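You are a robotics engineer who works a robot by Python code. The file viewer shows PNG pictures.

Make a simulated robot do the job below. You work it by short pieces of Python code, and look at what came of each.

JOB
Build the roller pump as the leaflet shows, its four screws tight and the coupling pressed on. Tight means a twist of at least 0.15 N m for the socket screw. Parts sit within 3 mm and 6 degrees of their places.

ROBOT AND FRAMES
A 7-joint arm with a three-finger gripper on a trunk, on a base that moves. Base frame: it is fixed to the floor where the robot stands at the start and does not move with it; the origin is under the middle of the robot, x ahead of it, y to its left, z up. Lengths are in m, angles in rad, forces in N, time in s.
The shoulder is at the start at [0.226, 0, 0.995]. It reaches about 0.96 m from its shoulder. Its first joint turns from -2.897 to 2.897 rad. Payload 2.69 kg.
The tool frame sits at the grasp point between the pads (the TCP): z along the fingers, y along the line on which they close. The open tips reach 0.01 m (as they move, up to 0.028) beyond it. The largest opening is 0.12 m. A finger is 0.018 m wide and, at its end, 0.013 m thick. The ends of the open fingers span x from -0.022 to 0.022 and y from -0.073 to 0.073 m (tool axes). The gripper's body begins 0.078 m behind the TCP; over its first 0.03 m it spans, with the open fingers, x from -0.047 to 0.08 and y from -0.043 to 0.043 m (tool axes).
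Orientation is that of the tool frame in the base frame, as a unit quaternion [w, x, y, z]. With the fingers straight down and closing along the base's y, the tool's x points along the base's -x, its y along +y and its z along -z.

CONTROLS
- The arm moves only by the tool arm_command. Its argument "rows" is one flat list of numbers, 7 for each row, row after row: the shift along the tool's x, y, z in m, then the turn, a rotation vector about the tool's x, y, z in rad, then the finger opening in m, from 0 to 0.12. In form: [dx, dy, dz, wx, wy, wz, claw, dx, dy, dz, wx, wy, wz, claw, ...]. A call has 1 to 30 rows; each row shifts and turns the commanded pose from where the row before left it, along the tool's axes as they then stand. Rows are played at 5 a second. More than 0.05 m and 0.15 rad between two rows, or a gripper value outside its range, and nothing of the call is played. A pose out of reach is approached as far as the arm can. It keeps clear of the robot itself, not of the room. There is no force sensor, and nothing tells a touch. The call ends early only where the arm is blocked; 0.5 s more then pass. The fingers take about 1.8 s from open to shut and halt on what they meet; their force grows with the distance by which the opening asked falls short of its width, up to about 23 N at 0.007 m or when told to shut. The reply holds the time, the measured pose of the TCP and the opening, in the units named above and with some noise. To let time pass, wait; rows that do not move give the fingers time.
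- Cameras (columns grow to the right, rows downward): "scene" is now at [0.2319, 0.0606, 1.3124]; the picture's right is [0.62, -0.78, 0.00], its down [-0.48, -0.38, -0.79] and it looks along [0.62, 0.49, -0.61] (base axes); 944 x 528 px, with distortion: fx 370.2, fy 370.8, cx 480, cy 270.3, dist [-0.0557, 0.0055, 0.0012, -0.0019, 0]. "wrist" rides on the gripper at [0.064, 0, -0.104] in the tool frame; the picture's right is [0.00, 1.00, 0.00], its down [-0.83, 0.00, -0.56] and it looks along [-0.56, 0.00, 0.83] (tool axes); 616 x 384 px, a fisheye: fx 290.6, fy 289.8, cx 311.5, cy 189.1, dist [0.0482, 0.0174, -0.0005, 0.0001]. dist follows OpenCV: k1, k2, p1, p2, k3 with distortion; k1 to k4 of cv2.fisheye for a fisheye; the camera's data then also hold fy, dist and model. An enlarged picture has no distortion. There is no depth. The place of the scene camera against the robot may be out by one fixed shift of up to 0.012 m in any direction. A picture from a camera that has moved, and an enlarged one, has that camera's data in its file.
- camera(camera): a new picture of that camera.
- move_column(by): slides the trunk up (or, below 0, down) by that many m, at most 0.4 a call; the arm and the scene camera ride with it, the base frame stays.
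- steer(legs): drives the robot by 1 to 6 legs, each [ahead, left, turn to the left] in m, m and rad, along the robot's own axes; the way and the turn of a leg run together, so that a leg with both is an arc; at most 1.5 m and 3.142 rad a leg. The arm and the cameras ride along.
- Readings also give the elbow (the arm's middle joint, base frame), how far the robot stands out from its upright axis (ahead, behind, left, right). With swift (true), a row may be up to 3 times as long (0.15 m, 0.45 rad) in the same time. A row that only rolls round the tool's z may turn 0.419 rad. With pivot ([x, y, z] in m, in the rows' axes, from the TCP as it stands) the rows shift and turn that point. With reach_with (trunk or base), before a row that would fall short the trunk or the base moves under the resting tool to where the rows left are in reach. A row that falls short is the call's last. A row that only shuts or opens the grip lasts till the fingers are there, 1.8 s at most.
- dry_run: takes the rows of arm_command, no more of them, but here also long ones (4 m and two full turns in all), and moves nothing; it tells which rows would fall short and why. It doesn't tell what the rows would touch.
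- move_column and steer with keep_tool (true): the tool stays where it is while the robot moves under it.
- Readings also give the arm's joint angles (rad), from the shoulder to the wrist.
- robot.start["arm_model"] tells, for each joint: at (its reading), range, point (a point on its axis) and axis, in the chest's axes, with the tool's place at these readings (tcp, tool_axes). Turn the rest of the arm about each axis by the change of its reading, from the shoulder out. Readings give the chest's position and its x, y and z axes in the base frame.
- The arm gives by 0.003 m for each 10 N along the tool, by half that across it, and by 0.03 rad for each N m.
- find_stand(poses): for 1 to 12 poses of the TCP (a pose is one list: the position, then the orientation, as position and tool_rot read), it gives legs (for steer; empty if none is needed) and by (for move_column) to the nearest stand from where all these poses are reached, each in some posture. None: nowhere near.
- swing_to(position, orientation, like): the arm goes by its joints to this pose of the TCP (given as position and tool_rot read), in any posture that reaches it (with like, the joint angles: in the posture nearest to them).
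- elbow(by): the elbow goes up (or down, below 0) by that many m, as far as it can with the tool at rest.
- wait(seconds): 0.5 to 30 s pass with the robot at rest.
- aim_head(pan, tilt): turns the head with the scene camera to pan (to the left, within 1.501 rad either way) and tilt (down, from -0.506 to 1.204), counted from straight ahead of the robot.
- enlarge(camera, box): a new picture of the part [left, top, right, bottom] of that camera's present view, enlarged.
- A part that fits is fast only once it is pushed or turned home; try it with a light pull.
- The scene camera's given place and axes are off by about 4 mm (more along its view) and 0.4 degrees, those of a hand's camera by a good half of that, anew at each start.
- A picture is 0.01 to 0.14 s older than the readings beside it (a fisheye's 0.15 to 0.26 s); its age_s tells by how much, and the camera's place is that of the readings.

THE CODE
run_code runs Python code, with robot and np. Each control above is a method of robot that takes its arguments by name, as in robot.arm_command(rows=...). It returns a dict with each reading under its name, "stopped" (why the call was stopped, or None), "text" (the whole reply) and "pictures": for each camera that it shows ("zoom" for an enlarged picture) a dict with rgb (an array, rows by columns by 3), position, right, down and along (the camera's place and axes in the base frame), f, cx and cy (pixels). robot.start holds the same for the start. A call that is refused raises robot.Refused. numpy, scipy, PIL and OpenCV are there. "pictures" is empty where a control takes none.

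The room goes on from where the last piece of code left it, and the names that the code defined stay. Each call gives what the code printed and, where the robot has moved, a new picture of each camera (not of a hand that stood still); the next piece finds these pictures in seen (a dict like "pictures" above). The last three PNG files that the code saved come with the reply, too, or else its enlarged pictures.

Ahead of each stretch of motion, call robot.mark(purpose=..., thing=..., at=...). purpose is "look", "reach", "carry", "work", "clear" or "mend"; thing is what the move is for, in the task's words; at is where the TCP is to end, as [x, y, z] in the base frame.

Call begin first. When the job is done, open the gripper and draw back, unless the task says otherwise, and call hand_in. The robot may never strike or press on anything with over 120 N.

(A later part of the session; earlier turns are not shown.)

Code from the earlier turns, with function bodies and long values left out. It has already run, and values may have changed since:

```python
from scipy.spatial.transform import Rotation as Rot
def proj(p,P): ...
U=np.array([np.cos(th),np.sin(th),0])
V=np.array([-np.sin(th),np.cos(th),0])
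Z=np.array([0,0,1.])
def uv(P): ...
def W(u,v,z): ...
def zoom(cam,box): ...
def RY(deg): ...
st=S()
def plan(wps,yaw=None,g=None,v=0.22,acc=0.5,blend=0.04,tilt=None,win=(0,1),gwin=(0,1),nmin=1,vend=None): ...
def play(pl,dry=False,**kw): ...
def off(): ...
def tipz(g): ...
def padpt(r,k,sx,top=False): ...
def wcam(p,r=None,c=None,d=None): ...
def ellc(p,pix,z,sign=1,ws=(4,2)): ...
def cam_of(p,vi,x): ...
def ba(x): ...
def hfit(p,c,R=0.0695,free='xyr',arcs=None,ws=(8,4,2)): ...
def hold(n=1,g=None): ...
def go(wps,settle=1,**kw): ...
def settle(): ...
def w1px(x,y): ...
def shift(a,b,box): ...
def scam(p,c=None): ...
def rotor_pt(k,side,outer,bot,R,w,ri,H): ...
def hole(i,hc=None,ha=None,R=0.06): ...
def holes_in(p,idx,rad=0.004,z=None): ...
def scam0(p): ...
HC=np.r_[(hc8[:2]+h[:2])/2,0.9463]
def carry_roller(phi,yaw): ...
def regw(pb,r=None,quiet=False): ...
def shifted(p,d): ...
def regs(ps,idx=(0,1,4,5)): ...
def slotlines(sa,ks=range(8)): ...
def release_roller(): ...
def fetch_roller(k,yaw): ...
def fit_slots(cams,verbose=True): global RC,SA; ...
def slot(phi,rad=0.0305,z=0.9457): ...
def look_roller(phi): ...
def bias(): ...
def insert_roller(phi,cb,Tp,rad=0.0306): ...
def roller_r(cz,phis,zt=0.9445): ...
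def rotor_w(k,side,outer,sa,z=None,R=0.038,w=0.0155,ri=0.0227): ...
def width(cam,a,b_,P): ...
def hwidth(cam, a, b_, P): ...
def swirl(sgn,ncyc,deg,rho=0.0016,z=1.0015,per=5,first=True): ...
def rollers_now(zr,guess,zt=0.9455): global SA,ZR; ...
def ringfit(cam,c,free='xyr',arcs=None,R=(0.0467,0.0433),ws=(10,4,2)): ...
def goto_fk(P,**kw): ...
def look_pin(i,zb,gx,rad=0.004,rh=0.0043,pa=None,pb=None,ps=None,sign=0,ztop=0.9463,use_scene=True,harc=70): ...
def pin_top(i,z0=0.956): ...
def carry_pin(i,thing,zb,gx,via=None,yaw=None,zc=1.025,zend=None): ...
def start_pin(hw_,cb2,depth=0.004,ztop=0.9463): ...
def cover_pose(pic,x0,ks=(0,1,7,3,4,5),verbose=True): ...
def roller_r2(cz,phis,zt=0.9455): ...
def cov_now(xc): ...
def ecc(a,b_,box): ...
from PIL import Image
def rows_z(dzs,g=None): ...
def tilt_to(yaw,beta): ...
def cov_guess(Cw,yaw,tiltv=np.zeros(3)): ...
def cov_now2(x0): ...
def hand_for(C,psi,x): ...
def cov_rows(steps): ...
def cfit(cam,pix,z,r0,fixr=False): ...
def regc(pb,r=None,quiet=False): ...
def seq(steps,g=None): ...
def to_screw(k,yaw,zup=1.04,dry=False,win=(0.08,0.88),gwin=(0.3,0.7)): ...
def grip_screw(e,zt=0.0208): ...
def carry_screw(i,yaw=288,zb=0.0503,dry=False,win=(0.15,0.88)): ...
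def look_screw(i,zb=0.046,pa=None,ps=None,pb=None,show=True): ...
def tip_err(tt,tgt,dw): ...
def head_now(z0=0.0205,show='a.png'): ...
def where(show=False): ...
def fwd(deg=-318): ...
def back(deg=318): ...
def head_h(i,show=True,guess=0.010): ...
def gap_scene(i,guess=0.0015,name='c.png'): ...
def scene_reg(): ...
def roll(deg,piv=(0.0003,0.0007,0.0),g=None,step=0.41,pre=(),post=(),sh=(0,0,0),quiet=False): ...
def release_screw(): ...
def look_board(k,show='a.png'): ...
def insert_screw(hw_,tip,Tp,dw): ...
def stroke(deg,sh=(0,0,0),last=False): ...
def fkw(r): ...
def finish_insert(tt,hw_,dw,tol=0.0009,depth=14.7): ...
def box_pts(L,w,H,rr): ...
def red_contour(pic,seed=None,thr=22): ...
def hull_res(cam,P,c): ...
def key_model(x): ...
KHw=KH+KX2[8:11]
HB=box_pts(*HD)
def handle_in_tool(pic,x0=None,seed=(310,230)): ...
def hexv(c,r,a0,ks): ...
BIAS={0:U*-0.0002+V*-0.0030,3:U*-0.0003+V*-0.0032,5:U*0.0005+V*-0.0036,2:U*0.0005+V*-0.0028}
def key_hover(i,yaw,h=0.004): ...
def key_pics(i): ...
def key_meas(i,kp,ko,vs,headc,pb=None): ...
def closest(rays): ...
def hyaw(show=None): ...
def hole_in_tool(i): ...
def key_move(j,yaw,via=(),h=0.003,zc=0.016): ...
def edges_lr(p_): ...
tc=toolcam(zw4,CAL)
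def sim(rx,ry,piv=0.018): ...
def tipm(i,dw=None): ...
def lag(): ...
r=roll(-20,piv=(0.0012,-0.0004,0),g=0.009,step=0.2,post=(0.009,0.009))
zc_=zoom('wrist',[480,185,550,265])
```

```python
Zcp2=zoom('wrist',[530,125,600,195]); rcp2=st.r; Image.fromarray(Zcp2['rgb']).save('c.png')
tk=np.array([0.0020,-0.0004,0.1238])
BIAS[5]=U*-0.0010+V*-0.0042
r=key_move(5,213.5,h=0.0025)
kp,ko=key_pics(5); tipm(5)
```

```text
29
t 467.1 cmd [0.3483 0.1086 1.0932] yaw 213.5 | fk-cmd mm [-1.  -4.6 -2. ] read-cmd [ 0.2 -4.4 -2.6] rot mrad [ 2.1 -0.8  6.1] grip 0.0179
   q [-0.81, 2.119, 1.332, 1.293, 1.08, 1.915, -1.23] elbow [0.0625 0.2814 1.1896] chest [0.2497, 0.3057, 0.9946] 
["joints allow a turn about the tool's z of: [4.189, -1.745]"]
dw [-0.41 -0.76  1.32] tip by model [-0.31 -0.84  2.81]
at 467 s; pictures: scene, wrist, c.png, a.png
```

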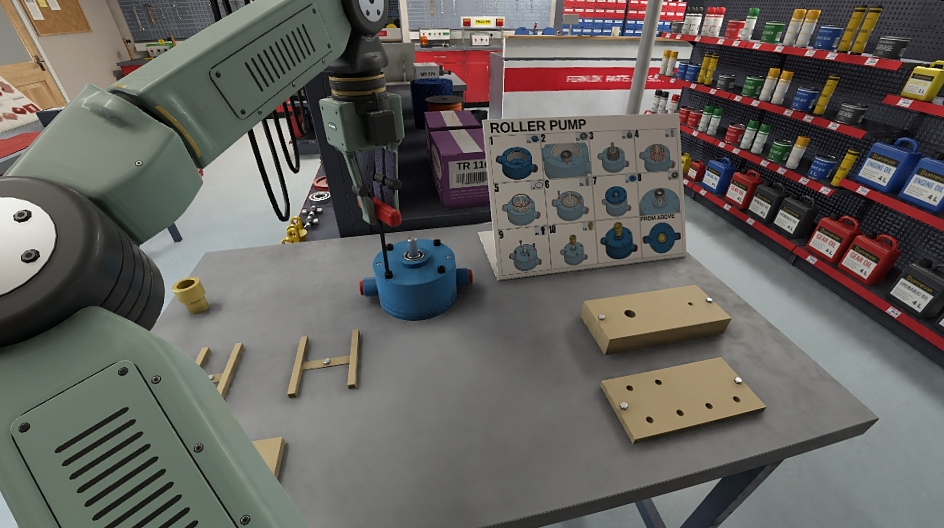

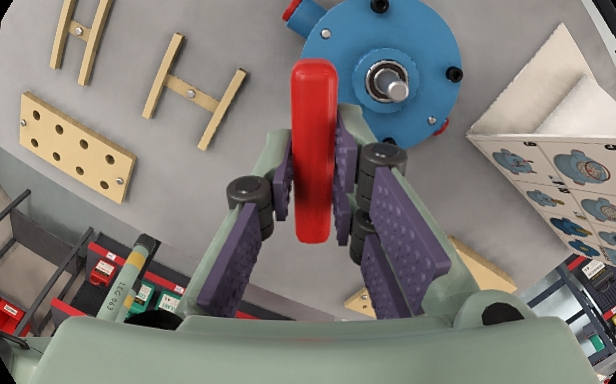

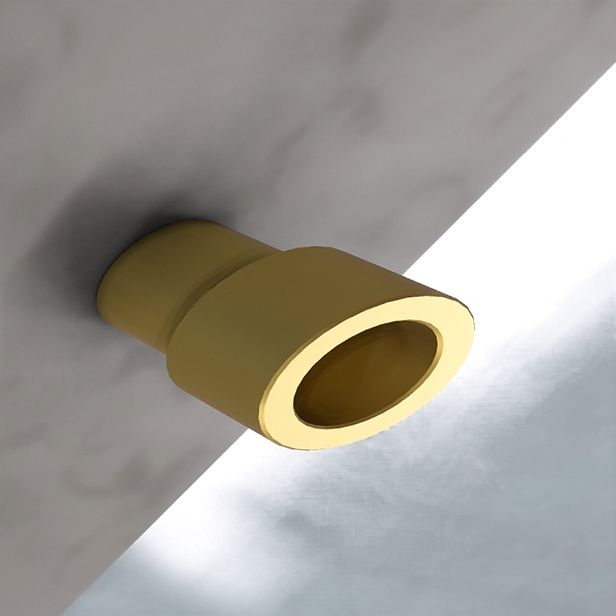

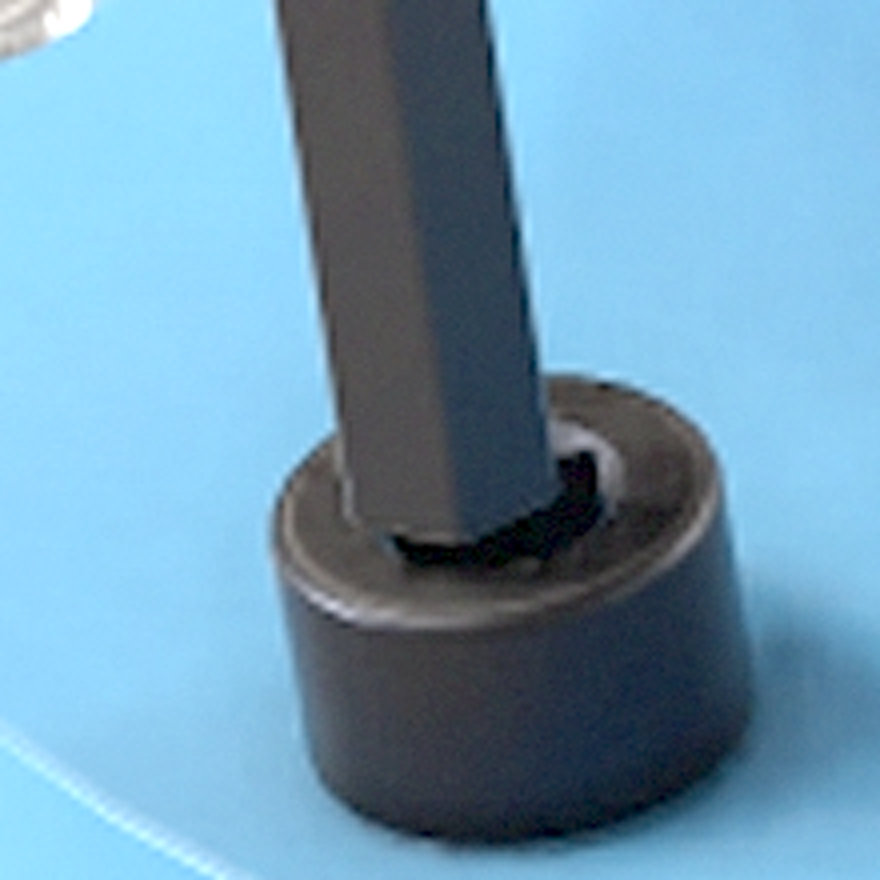

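```python
pic=zoom('wrist',[170,0,454,300]); print(edges_lr(pic)); hyaw()
def sim2(dx,dz,ry):
    R=Rot.from_rotvec([0,ry,0]).as_matrix(); P=np.array([dx,-0.0003,0.0115+dz])+HB@R.T; q=proj(tc,P); return np.round([q[:,1].min(),q[:,1].max()],1)
for a in ((0,0,0),(0.001,0,0),(0,0.001,0),(0,0,0.01)): print(a,sim2(*a))
ray,dw=key_meas(5,kp,ko,[(340,462),(352,527),(463,541),(557,492)],(498,501)); print(ray)
```

```text
(array([310.4, 310.9, 311.5, 311.5, 311.2, 308.9, 308.9]), np.float64(161.2), np.float64(495.6))
handle mm [ 0.16 -0.04 12.73] yaw in tool -0.1 med 0.58 width 0.0179
(0, 0, 0) [163.  500.6]
(0.001, 0, 0) [158.  498.2]
(0, 0.001, 0) [162.3 498.2]
(0, 0, 0.01) [163.1 499.8]
dw [-0.44 -0.72  1.4 ] tip by scene at model height: du,dv mm [-2.65  1.02] height 2.89 hex err 1.8 res 0.3
   tip by model: du,dv [-0.33 -0.81  2.89]
(array([ 0.0011, -0.0032,  0.1238]), array([0.7202, 0.3946, 0.5706]))
at 467 s; pictures: 740_zoom.png, 741_zoom.png, 742_zoom.png
```

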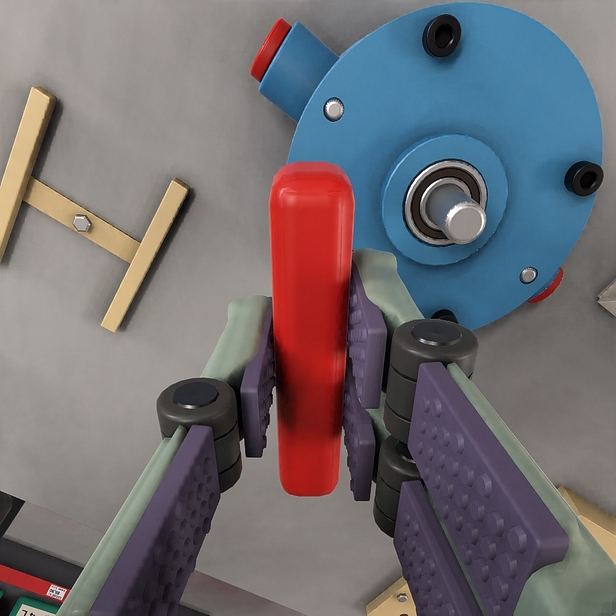

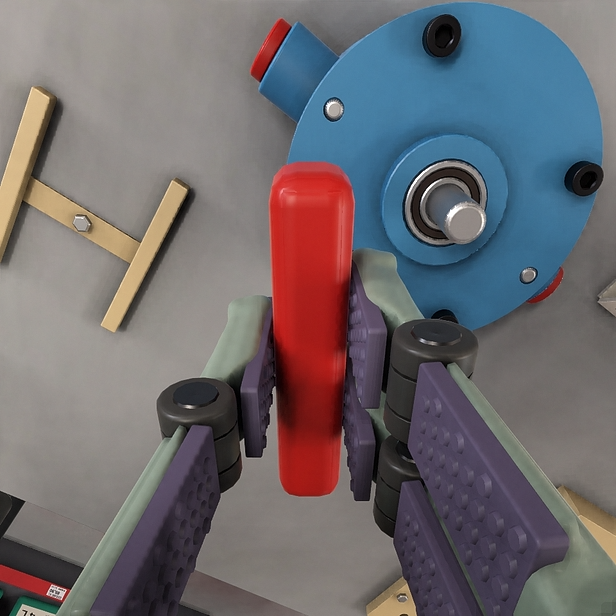

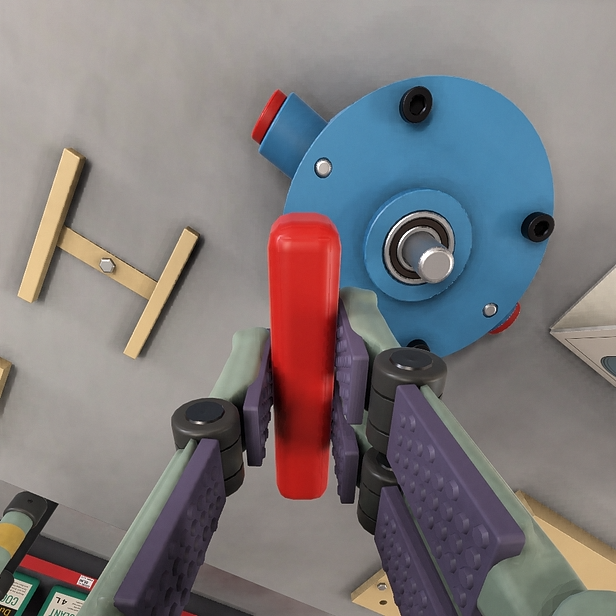

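```python
tk=np.array([0.0028,-0.0022,0.1252])
robot.mark(purpose='work',thing='screw',at=[float(x) for x in st.p-Z*0.007])
pl=seq([(0.6,-1.2,0),(0,0,-0.4),(0,0,-0.4),(0,0,0)]); pl=[(p,y-1,t_,g) for p,y,t_,g in pl]
r=play(pl); print('pitch',r['chest axes'][0][2]); kp,ko=key_pics(5); tipm(5)
```

```text
t 468.0 cmd [0.3489 0.1074 1.0924] yaw 212.5 | fk-cmd mm [-1.4 -4.8 -0.9] read-cmd [ 0.1 -2.9 -2.6] rot mrad [ 3.6 -1.5  9.1] grip 0.0179
   q [-0.806, 2.119, 1.332, 1.292, 1.082, 1.916, -1.218] elbow [0.0614 0.2767 1.1894] chest [0.2497, 0.3057, 0.9947] 
pitch -0.0001
dw [-0.67 -0.66  0.82] tip by model [-0.56 -0.02  1.22]
at 468 s; pictures: scene, wrist, a.png
```

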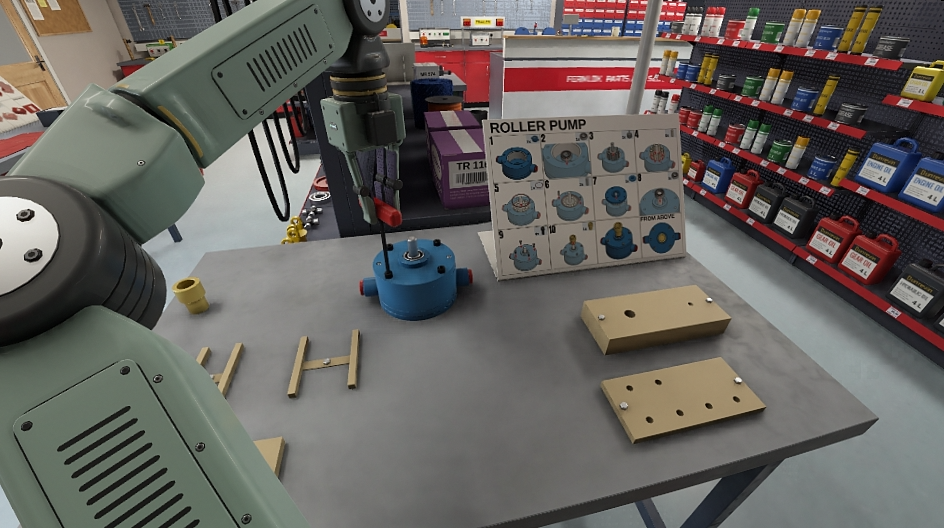

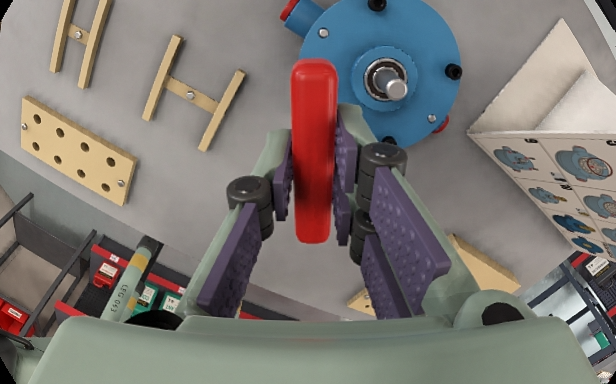

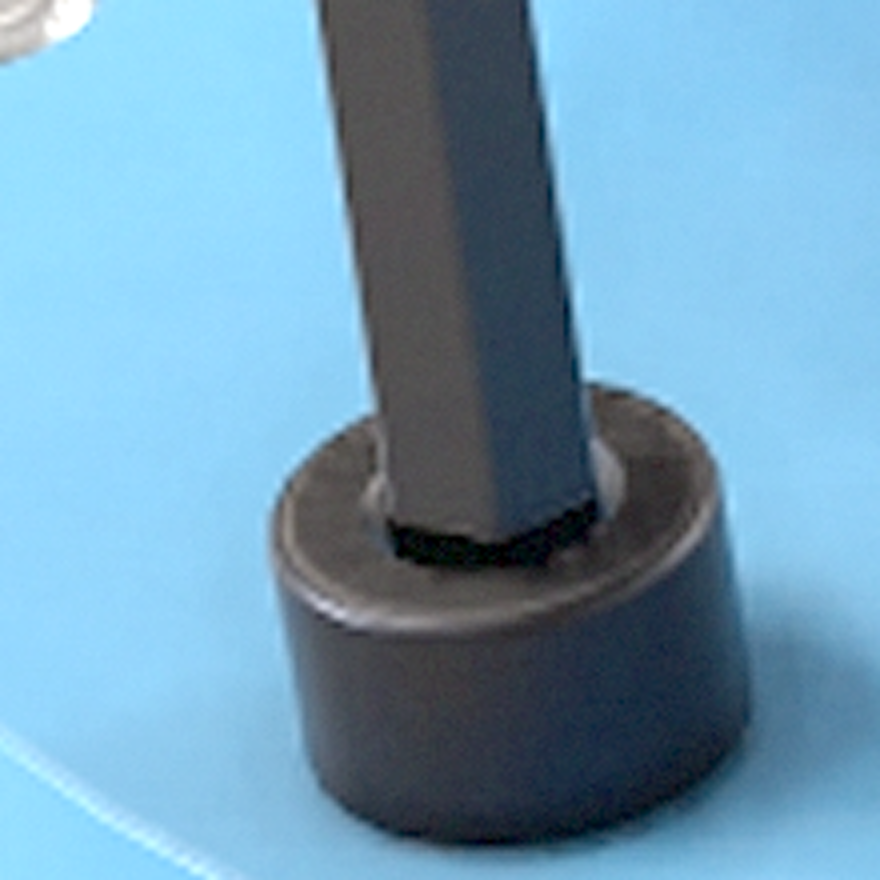

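```python
r=play(seq([(0.4,-0.1,-0.5),(0,0,-0.9),(0,0,-1.3),(0,0,-1.5),(0,0,0)])); print('pitch',r['chest axes'][0][2])
kp,ko=key_pics(5); tipm(5)
```

```text
t 469.3 cmd [0.3493 0.1073 1.0882] yaw 212.5 | fk-cmd mm [-1.  -3.8 -1.4] read-cmd [ 0.4 -3.5 -1.2] rot mrad [ 2.4 -3.9 10.9] grip 0.0179
   q [-0.812, 2.112, 1.333, 1.304, 1.086, 1.906, -1.222] elbow [0.0649 0.2821 1.1869] chest [0.2496, 0.3057, 0.9947] 
pitch -0.0001
dw [-0.53 -1.22  0.34] tip by model [ 0.68  0.15 -3.97]
at 469 s; pictures: scene, wrist, a.png
```

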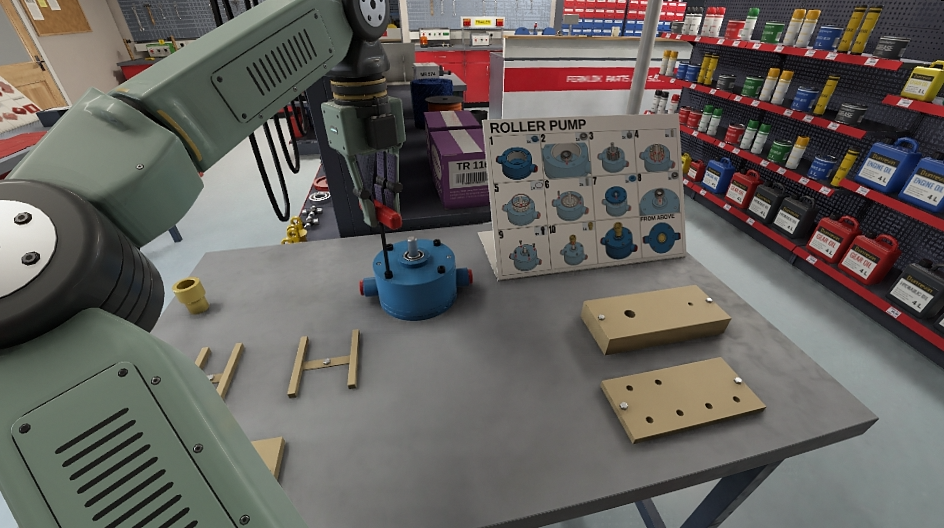

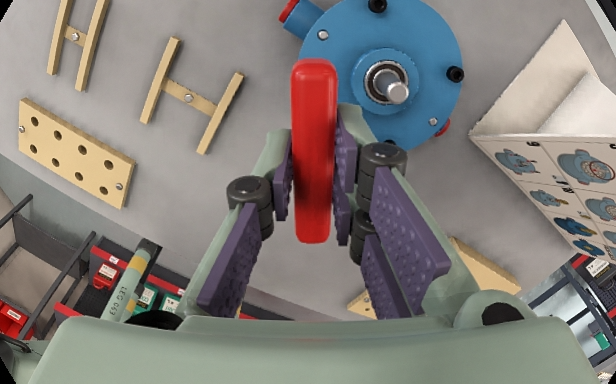

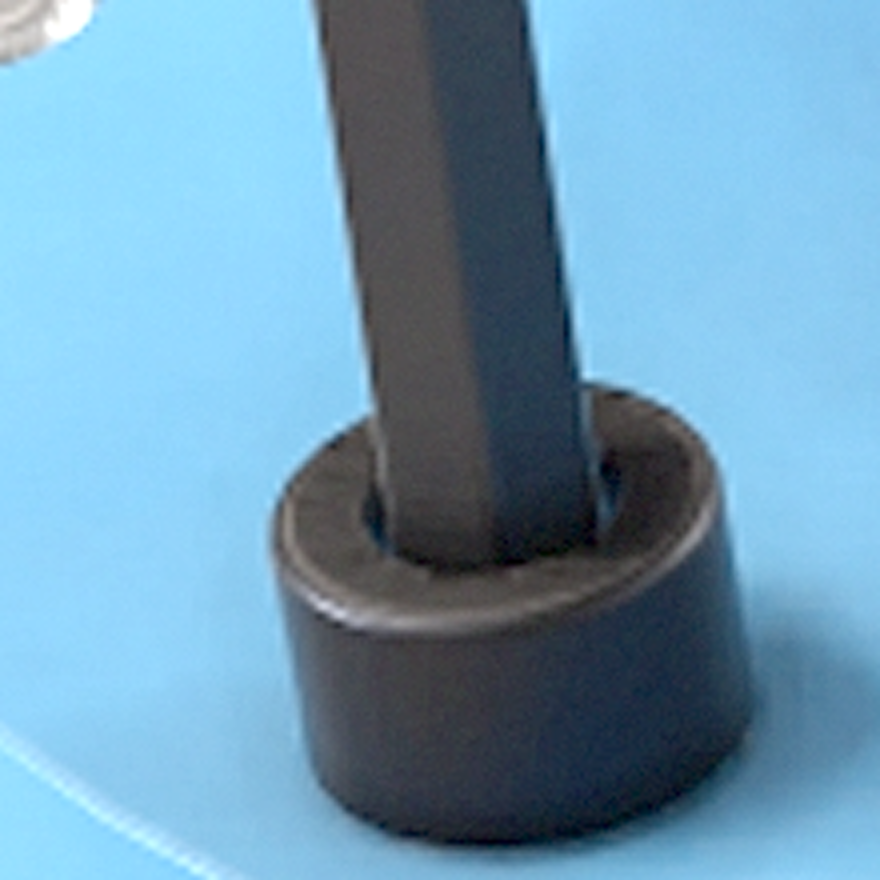

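```python
r=roll(-190,piv=(0.0022,-0.0022,0),g=0.009,step=0.3,pre=(0.009,0.009),sh=-Z*0.002,post=(0.009,)); lag(); hyaw('b.png'); kp,ko=key_pics(5)
```

```text
t 472.5 cmd [0.3512 0.1132 1.0862] yaw 22.5 | fk-cmd mm [-1.7 -4.  -0.8] read-cmd [-0.2 -3.4 -0.8] rot mrad [-2.  -5.1 25. ] grip 0.0184
   q [-0.784, 1.995, 1.199, 1.306, 1.222, 2.007, 2.04] elbow [0.0803 0.2874 1.1562] chest [0.2488, 0.3051, 0.9961] 
   pitch 0.0 ["joints allow a turn about the tool's z of: [0.873, -5.061]"]
   LAG mrad 25.0
handle mm [ 0.03  0.06 13.1 ] yaw in tool -0.5 med 0.64 width 0.0184
at 472 s; pictures: scene, wrist, b.png, a.png
```

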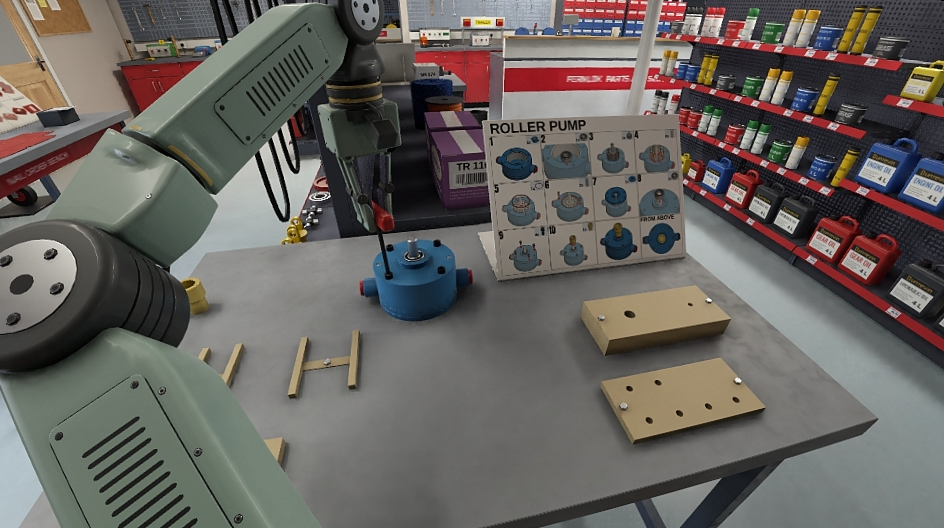

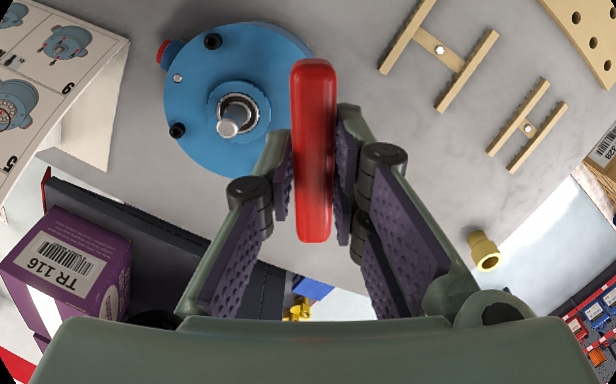

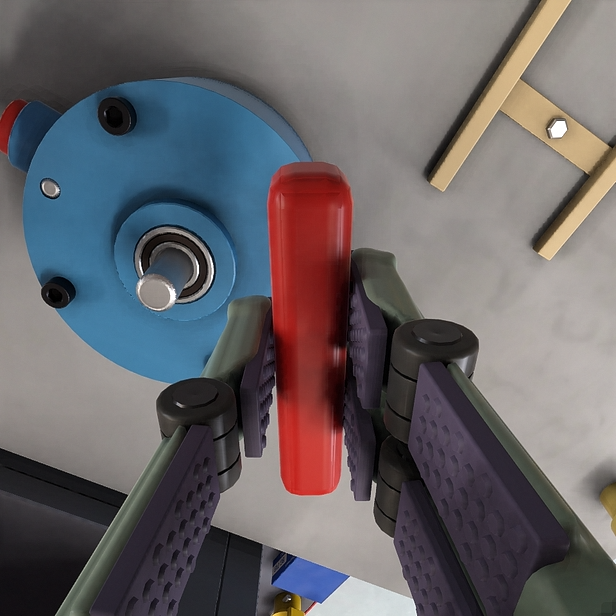

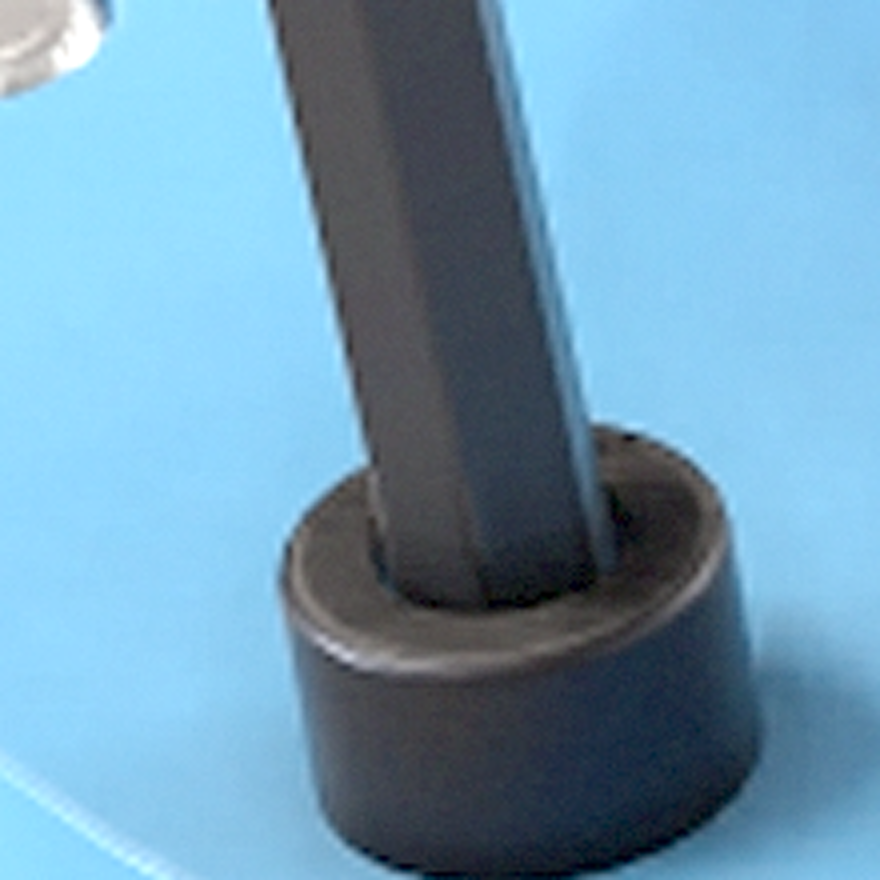

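```python
r=roll(-15,piv=(0.0022,-0.0022,0),g=0.009,step=0.2,post=(0.009,0.009)); lag(); hyaw('b.png'); e5=hole_in_tool(5); print(edges_lr(zoom('wrist',[170,0,454,300])))
```

```text
t 473.5 cmd [0.3519 0.1128 1.0862] yaw 7.5 | fk-cmd mm [-2.2 -4.2 -1.1] read-cmd [-0.8 -3.4 -0.8] rot mrad [-2.1 -2.3 24.8] grip 0.0184
   q [-0.778, 1.988, 1.192, 1.302, 1.23, 2.016, 2.3] elbow [0.0825 0.2877 1.153 ] chest [0.2488, 0.3049, 0.9958] 
   pitch 0.0001 ["joints allow a turn about the tool's z of: [0.698, -5.411]"]
   LAG mrad 24.8
handle mm [ 0.26  0.06 12.76] yaw in tool -0.8 med 0.67 width 0.0184
dw [1.23 0.29 0.26] socket bottom in tool [  2.86  -2.42 124.42]
(array([307.2, 305.2, 308. , 308. , 308.3, 311.1, 311.1]), np.float64(172.9), np.float64(495.0))
at 474 s; pictures: scene, wrist, b.png
```

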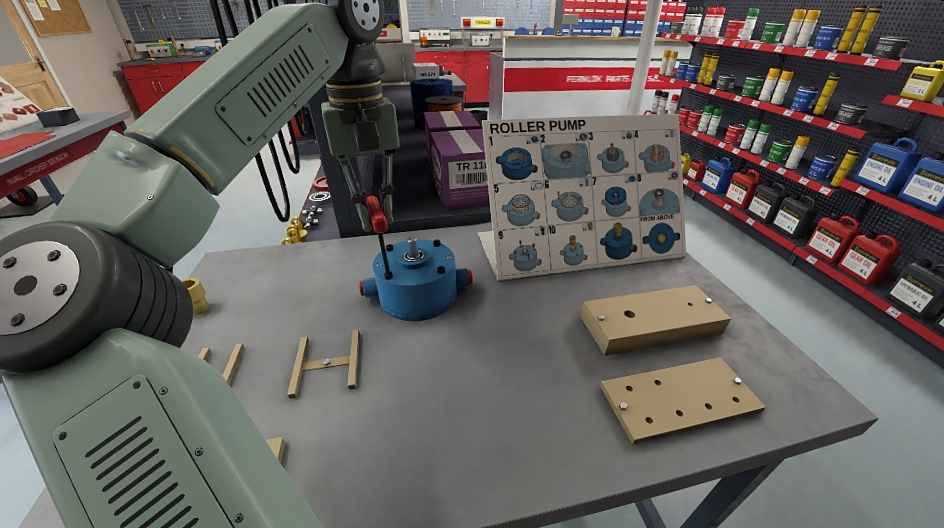

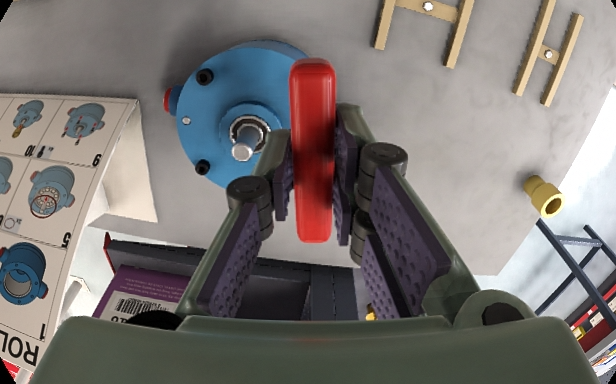

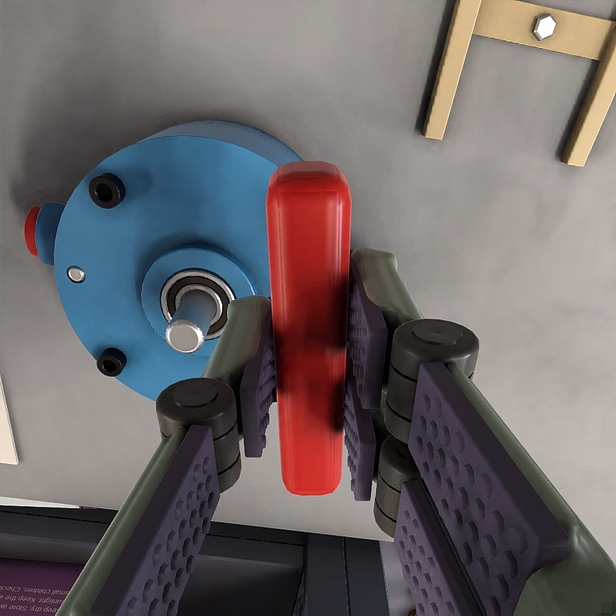

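```python
Zcp3=zoom('wrist',[508,160,578,230]); rcp3=st.r
tk=np.array([0.0028,-0.0024,0.1255])
BIAS[2]=U*-0.0012+V*-0.0036
r=key_move(2,213.5,via=[HC+(U*-0.036+V*-0.036)],h=0.0025)
kp,ko=key_pics(2); tipm(2); print(edges_lr(zoom('wrist',[170,0,454,300]))); hyaw()
```

```text
29
t 479.6 cmd [0.4316 0.0189 1.0949] yaw 213.5 | fk-cmd mm [ 0.  -3.5 -1. ] read-cmd [ 0.8 -2.5 -3.3] rot mrad [-0.9 -3.3 10.1] grip 0.0177
   q [-0.335, 2.152, 1.656, 0.773, 1.091, 1.918, -1.096] elbow [0.1257 0.1498 1.1882] chest [0.2486, 0.3039, 0.9949] 
["joints allow a turn about the tool's z of: [4.014, -1.92]"]
dw [-0.49 -0.3   0.38] tip by model [ 1.13 -0.28  2.83]
(array([310.4, 310. , 311.4, 311.6, 311.1, 308.8, 308.6]), np.float64(159.3), np.float64(491.3))
handle mm [ 0.41  0.06 14.28] yaw in tool 0.3 med 0.64 width 0.0177
at 480 s; pictures: scene, wrist, a.png
```

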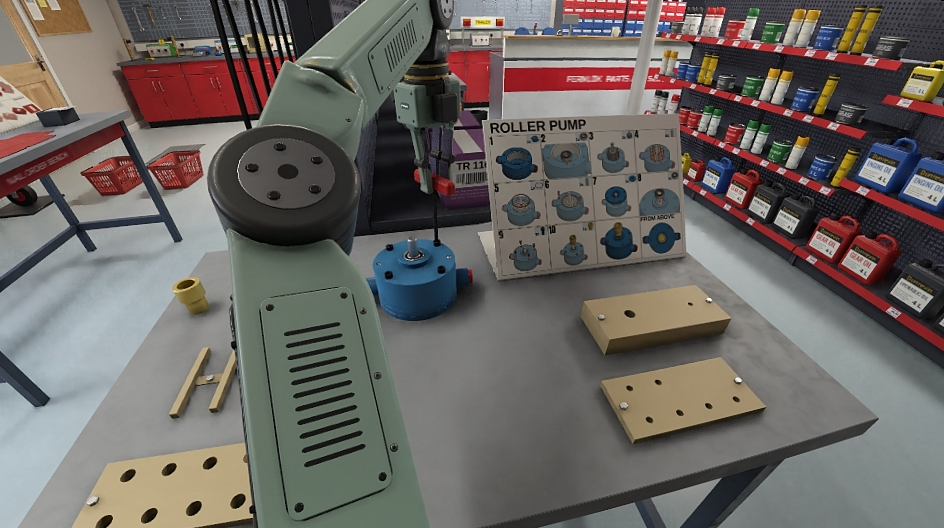

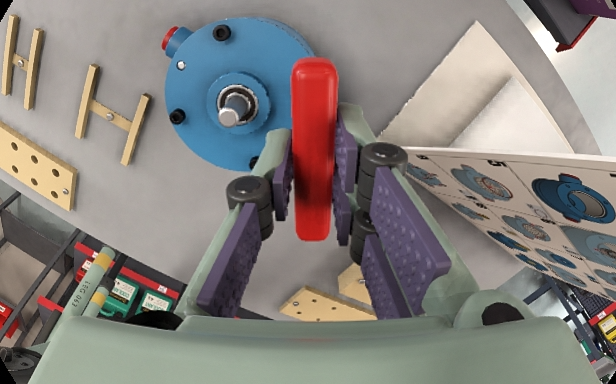

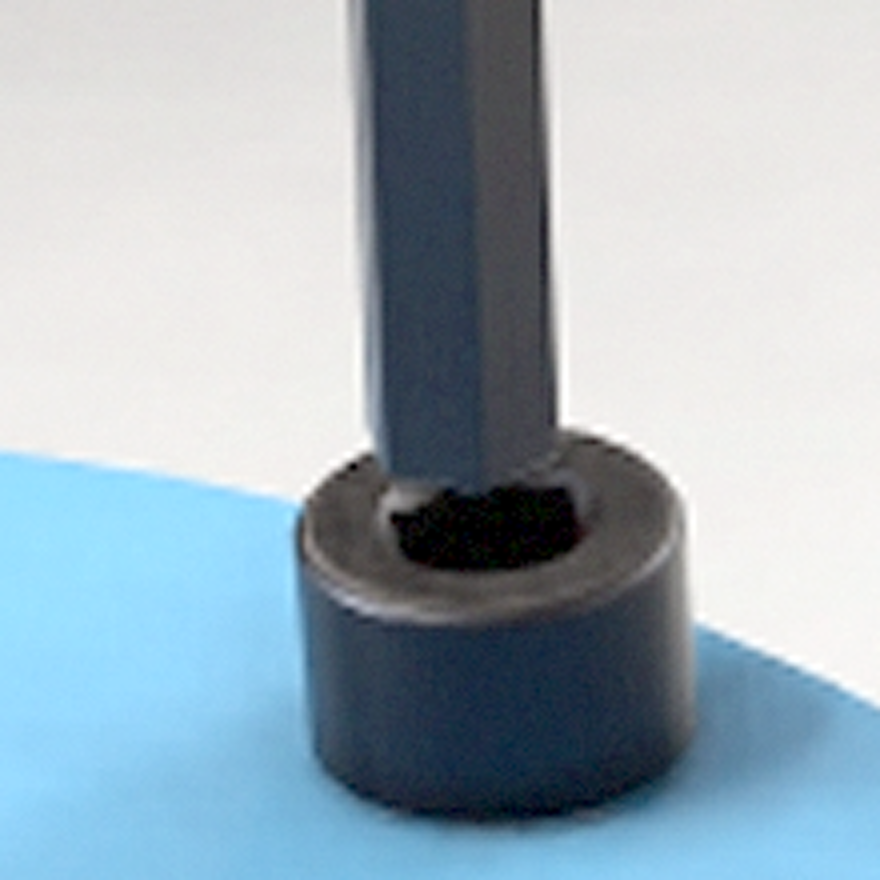

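```python
tk=np.array([0.0030,-0.0022,0.1269])
ray,dw=key_meas(2,kp,ko,[(366,428),(386,475),(485,485),(558,450)],(492,522)); print(ray)
```

```text
dw [-0.48 -0.31  0.41] tip by scene at model height: du,dv mm [3.15 0.55] height 1.46 hex err 1.4 res 0.6
   tip by model: du,dv [ 1.42 -0.35  1.46]
(array([ 0.0049, -0.002 ,  0.1269]), array([0.6746, 0.5311, 0.5126]))
at 480 s; pictures: 767_zoom.png
```

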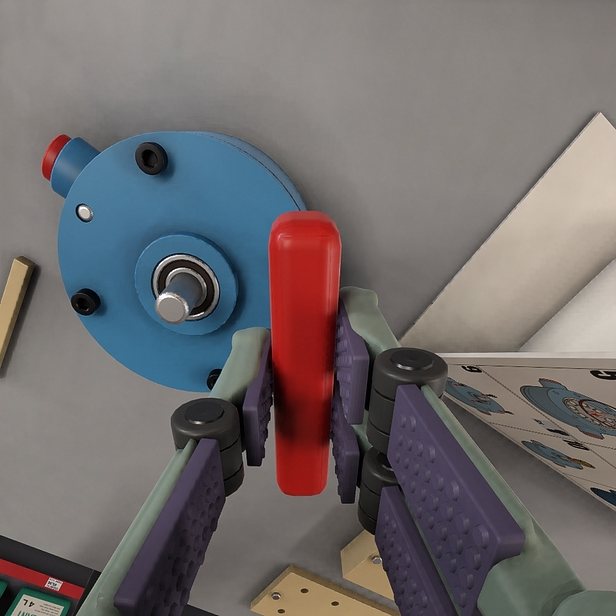

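```python
tk=np.array([0.0041,-0.0026,0.1263])
robot.mark(purpose='work',thing='screw',at=[float(x) for x in st.p-Z*0.007])
pl=seq([(-1.8,-0.7,0),(0,0,-0.5),(0,0,-0.5),(0,0,0)]); pl=[(p,y-1,t_,g) for p,y,t_,g in pl]
r=play(pl); print('pitch',r['chest axes'][0][2]); kp,ko=key_pics(2); tipm(2)
```

```text
t 480.8 cmd [0.4298 0.0182 1.0939] yaw 212.5 | fk-cmd mm [-0.9 -3.5 -1.1] read-cmd [ 0.1 -1.9 -1.1] rot mrad [-0.3 -2.6  8.8] grip 0.0177
   q [-0.349, 2.154, 1.648, 0.799, 1.086, 1.913, -1.091] elbow [0.1234 0.1534 1.1905] chest [0.2487, 0.3039, 0.9949] 
pitch -0.0001
dw [-0.42 -0.16 -0.42] tip by model [-0.58  0.09  0.22]
at 481 s; pictures: scene, wrist, a.png
```

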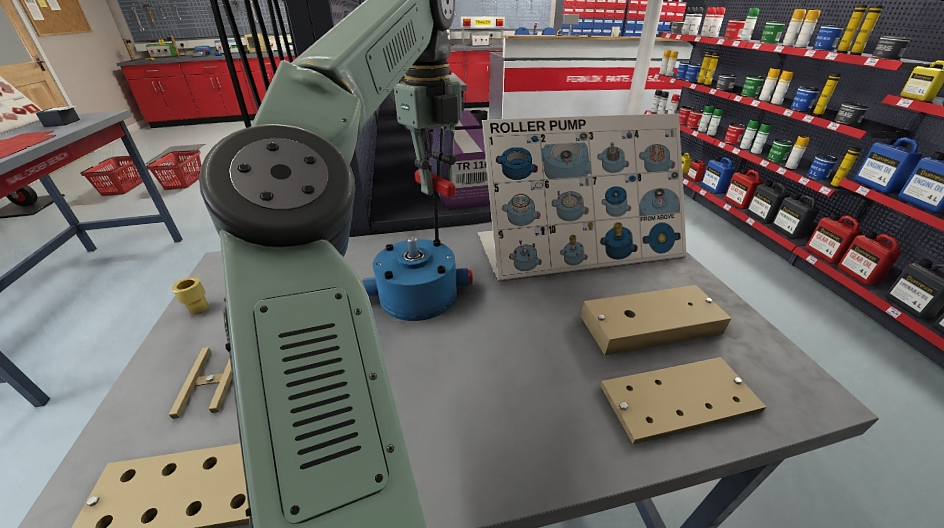

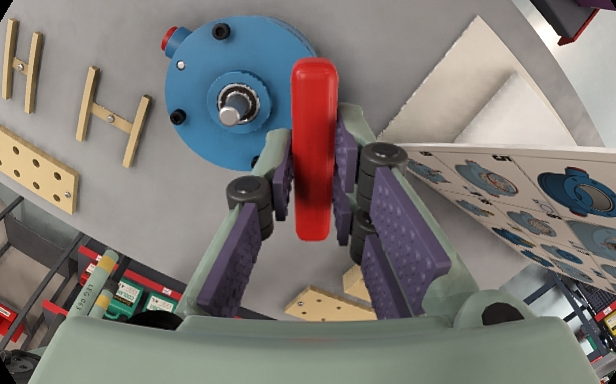

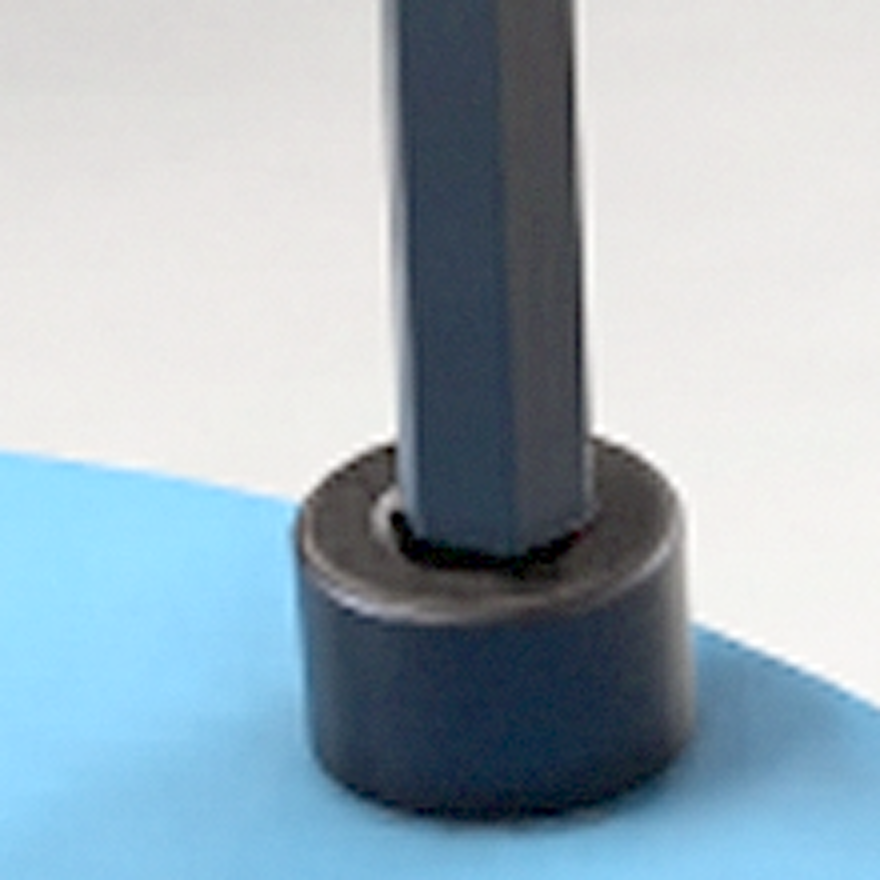

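```python
r=play(seq([(0.4,0.1,-0.4),(0,0,-0.9),(0,0,-1.3),(0,0,-1.4),(0,0,0)])); print('pitch',r['chest axes'][0][2])
kp,ko=key_pics(2); tipm(2)
```

```text
t 481.9 cmd [0.4302 0.0183 1.0899] yaw 212.5 | fk-cmd mm [-0.4 -2.  -1.5] read-cmd [-0.2 -2.  -0.7] rot mrad [ 0.8 -4.7 11.1] grip 0.0177
   q [-0.36, 2.15, 1.646, 0.817, 1.087, 1.902, -1.098] elbow [0.1237 0.1577 1.189 ] chest [0.2487, 0.304, 0.9949] 
pitch -0.0002
dw [-0.36 -2.05  1.78] tip by model [ 0.63 -0.11 -1.99]
at 482 s; pictures: scene, wrist, a.png
```

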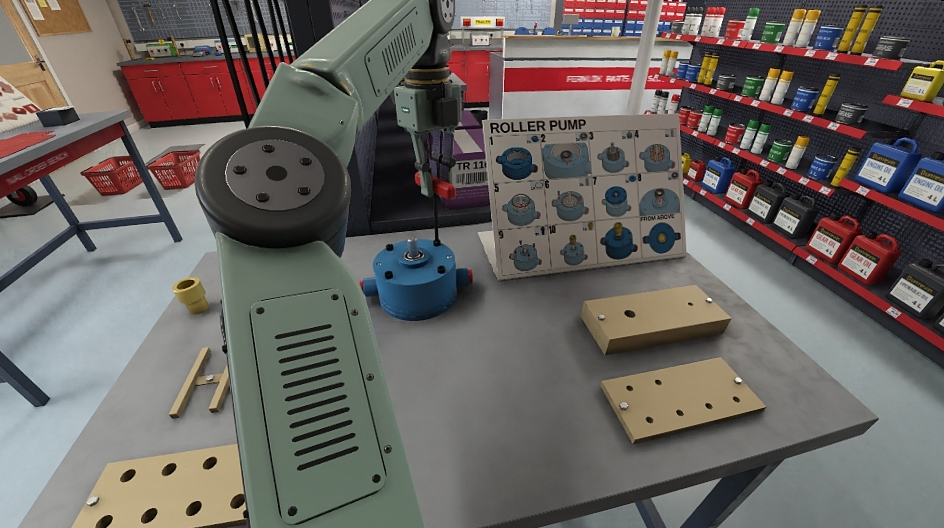

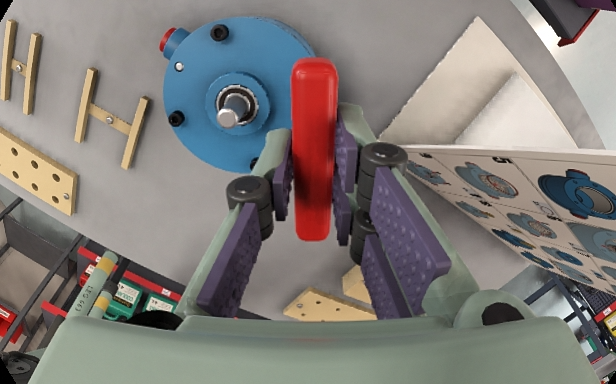

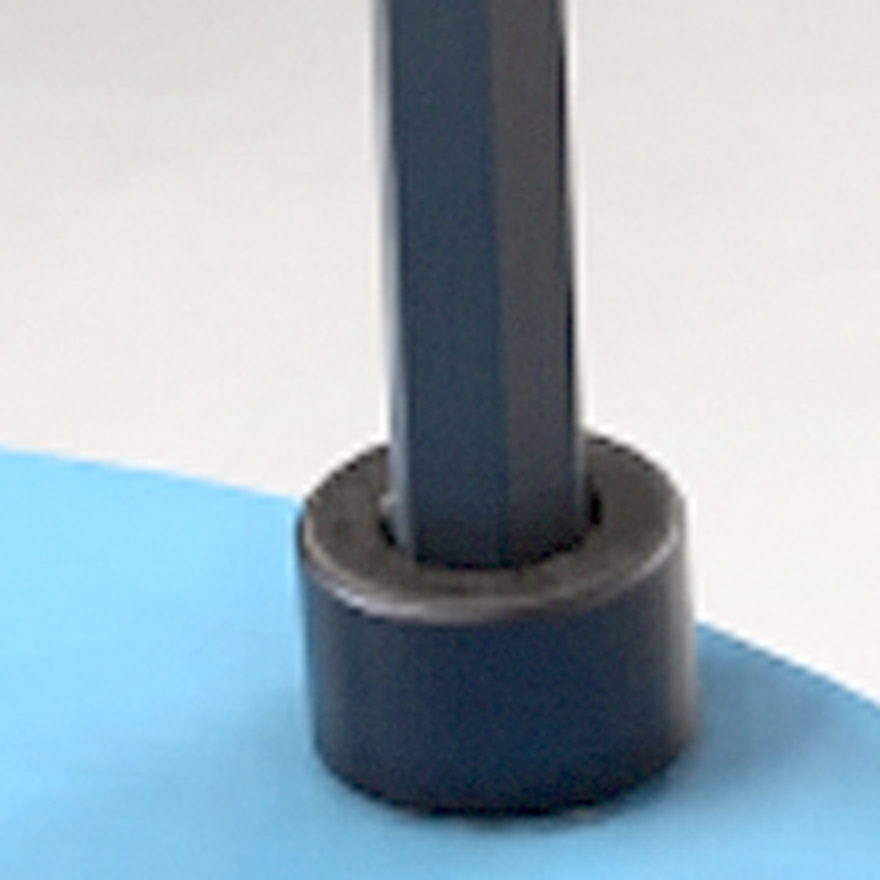

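```python
r=roll(-210,piv=(0.0036,-0.0024,0),g=0.009,step=0.3,pre=(0.009,0.009),sh=-Z*0.0025,post=(0.009,0.009)); lag(); hyaw('b.png'); kp,ko=key_pics(2); e2=hole_in_tool(2); print(edges_lr(zoom('wrist',[170,0,454,300])))
```

```text
t 485.6 cmd [0.4355 0.0248 1.0874] yaw 2.5 | fk-cmd mm [-0.8 -4.4 -1.3] read-cmd [ 1.9 -4.5 -1.3] rot mrad [-1.  -0.1 22. ] grip 0.0183
   q [-0.34, 2.028, 1.386, 0.782, 1.353, 2.014, 2.539] elbow [0.1409 0.1537 1.1604] chest [0.2486, 0.3037, 0.995] 
   pitch 0.0001 ["joints allow a turn about the tool's z of: [0.349, -5.585]"]
   LAG mrad 22.0
handle mm [ 0.03 -0.17 14.62] yaw in tool -0.9 med 0.79 width 0.0183
dw [ 0.37 -0.6   0.29] socket bottom in tool [  3.67  -0.64 125.47]
(array([307.7, 307.6, 308.2, 308.3, 308.5, 310.6, 310.1]), np.float64(159.7), np.float64(491.9))
at 486 s; pictures: scene, wrist, b.png, a.png
```

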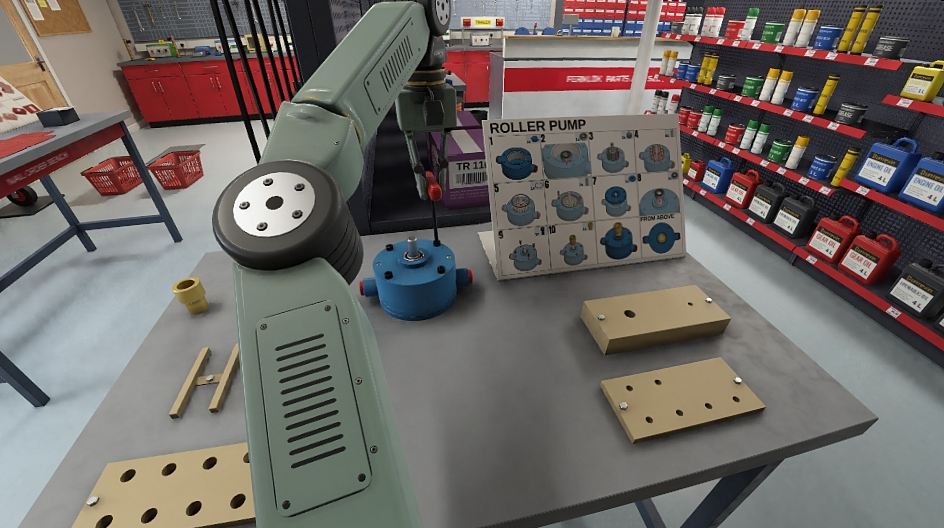

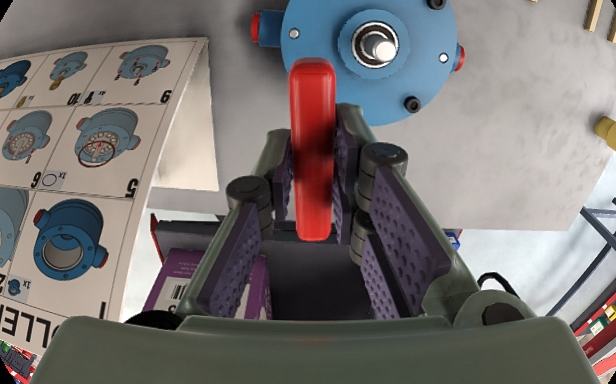

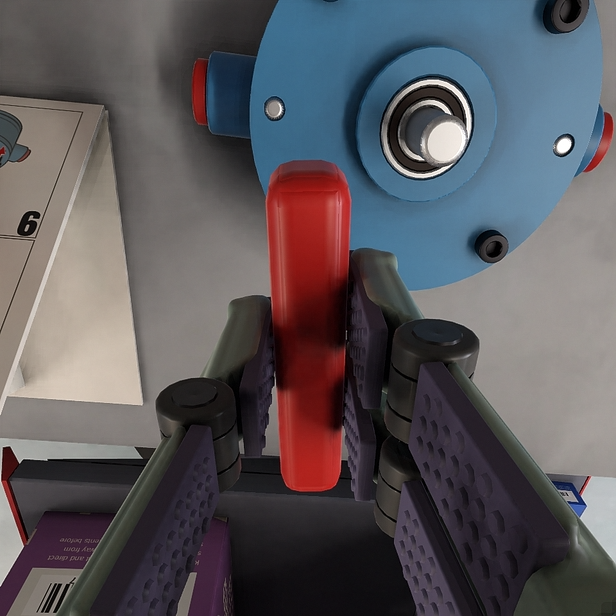

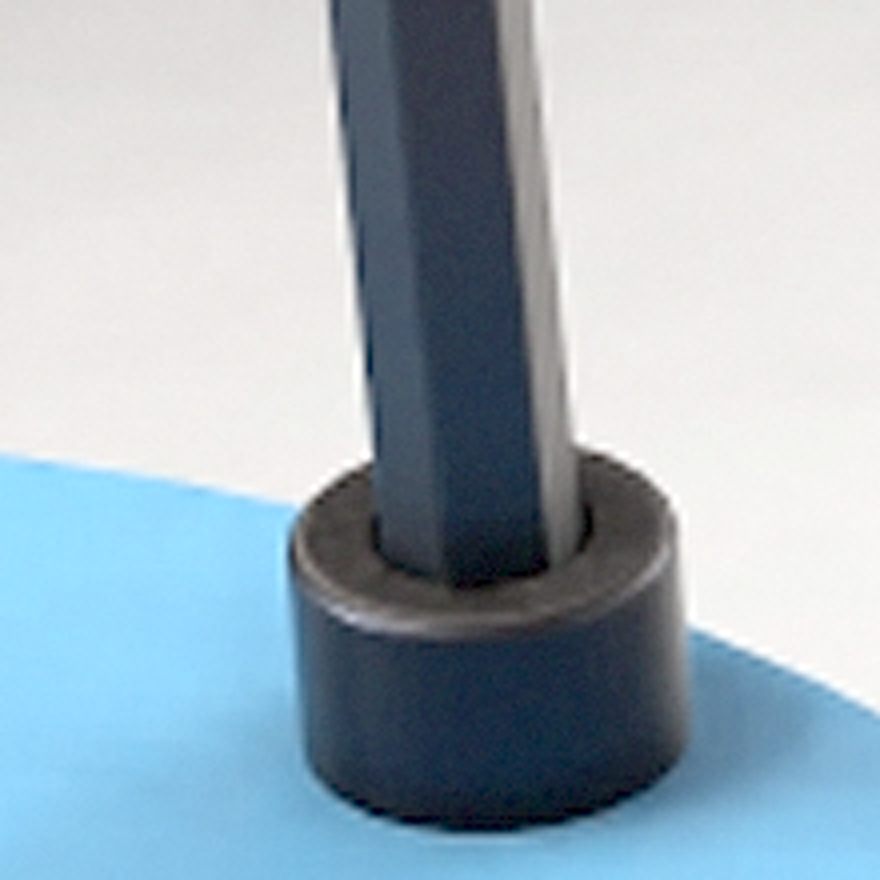

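```python
tk=np.array([0.0037,-0.0012,0.1278]); KB=np.r_[KHw[:2],0.9155]
hov=KB+Z*0.005-RY(180)@tk-(U*-0.0006+V*-0.0042-Z*0.0017)
y0=st.yaw; robot.mark(purpose='clear',thing='screw',at=[float(x) for x in st.p+Z*0.012])
pl=[(st.p.copy(),y0+2.2,st.tilt,st.g),(st.p+Z*0.003,y0+2.2,st.tilt,st.g),(st.p+Z*0.009,y0+2.2,st.tilt,st.g)]
sv=(st.p.copy(),st.yaw); st.p,st.yaw=pl[-1][0].copy(),y0+2.2
pl+=plan([np.r_[st.p[:2],1.12],W(0.33,-0.07,1.115),np.r_[hov[:2],1.085],hov],yaw=179.6,blend=[0.015,0.05,0.025],v=0.18,acc=0.3,win=(0.0,0.93))
st.p,st.yaw=sv; print(len(pl)); play(pl,dry=True)
for q in pl[::2]: print(uv(q[0]),round(q[1]))
PLK=pl
```

```text
26
every row is in reach
[0.4355 0.0248 1.0874] 5
[0.4355 0.0248 1.0964] 5
[0.4351 0.0245 1.1098] 21
[0.4088 0.0008 1.1187] 37
[ 0.3688 -0.0351  1.1168] 54
[ 0.334  -0.0757  1.1141] 70
[ 0.312  -0.1244  1.1097] 86
[ 0.2952 -0.1753  1.1048] 103
[ 0.2783 -0.2261  1.0998] 119
[ 0.2615 -0.277   1.0949] 136
[ 0.2447 -0.3278  1.09  ] 152
[ 0.2296 -0.3732  1.0788] 168
[ 0.2278 -0.3788  1.0533] 180
at 486 s; pictures: scene, wrist
```

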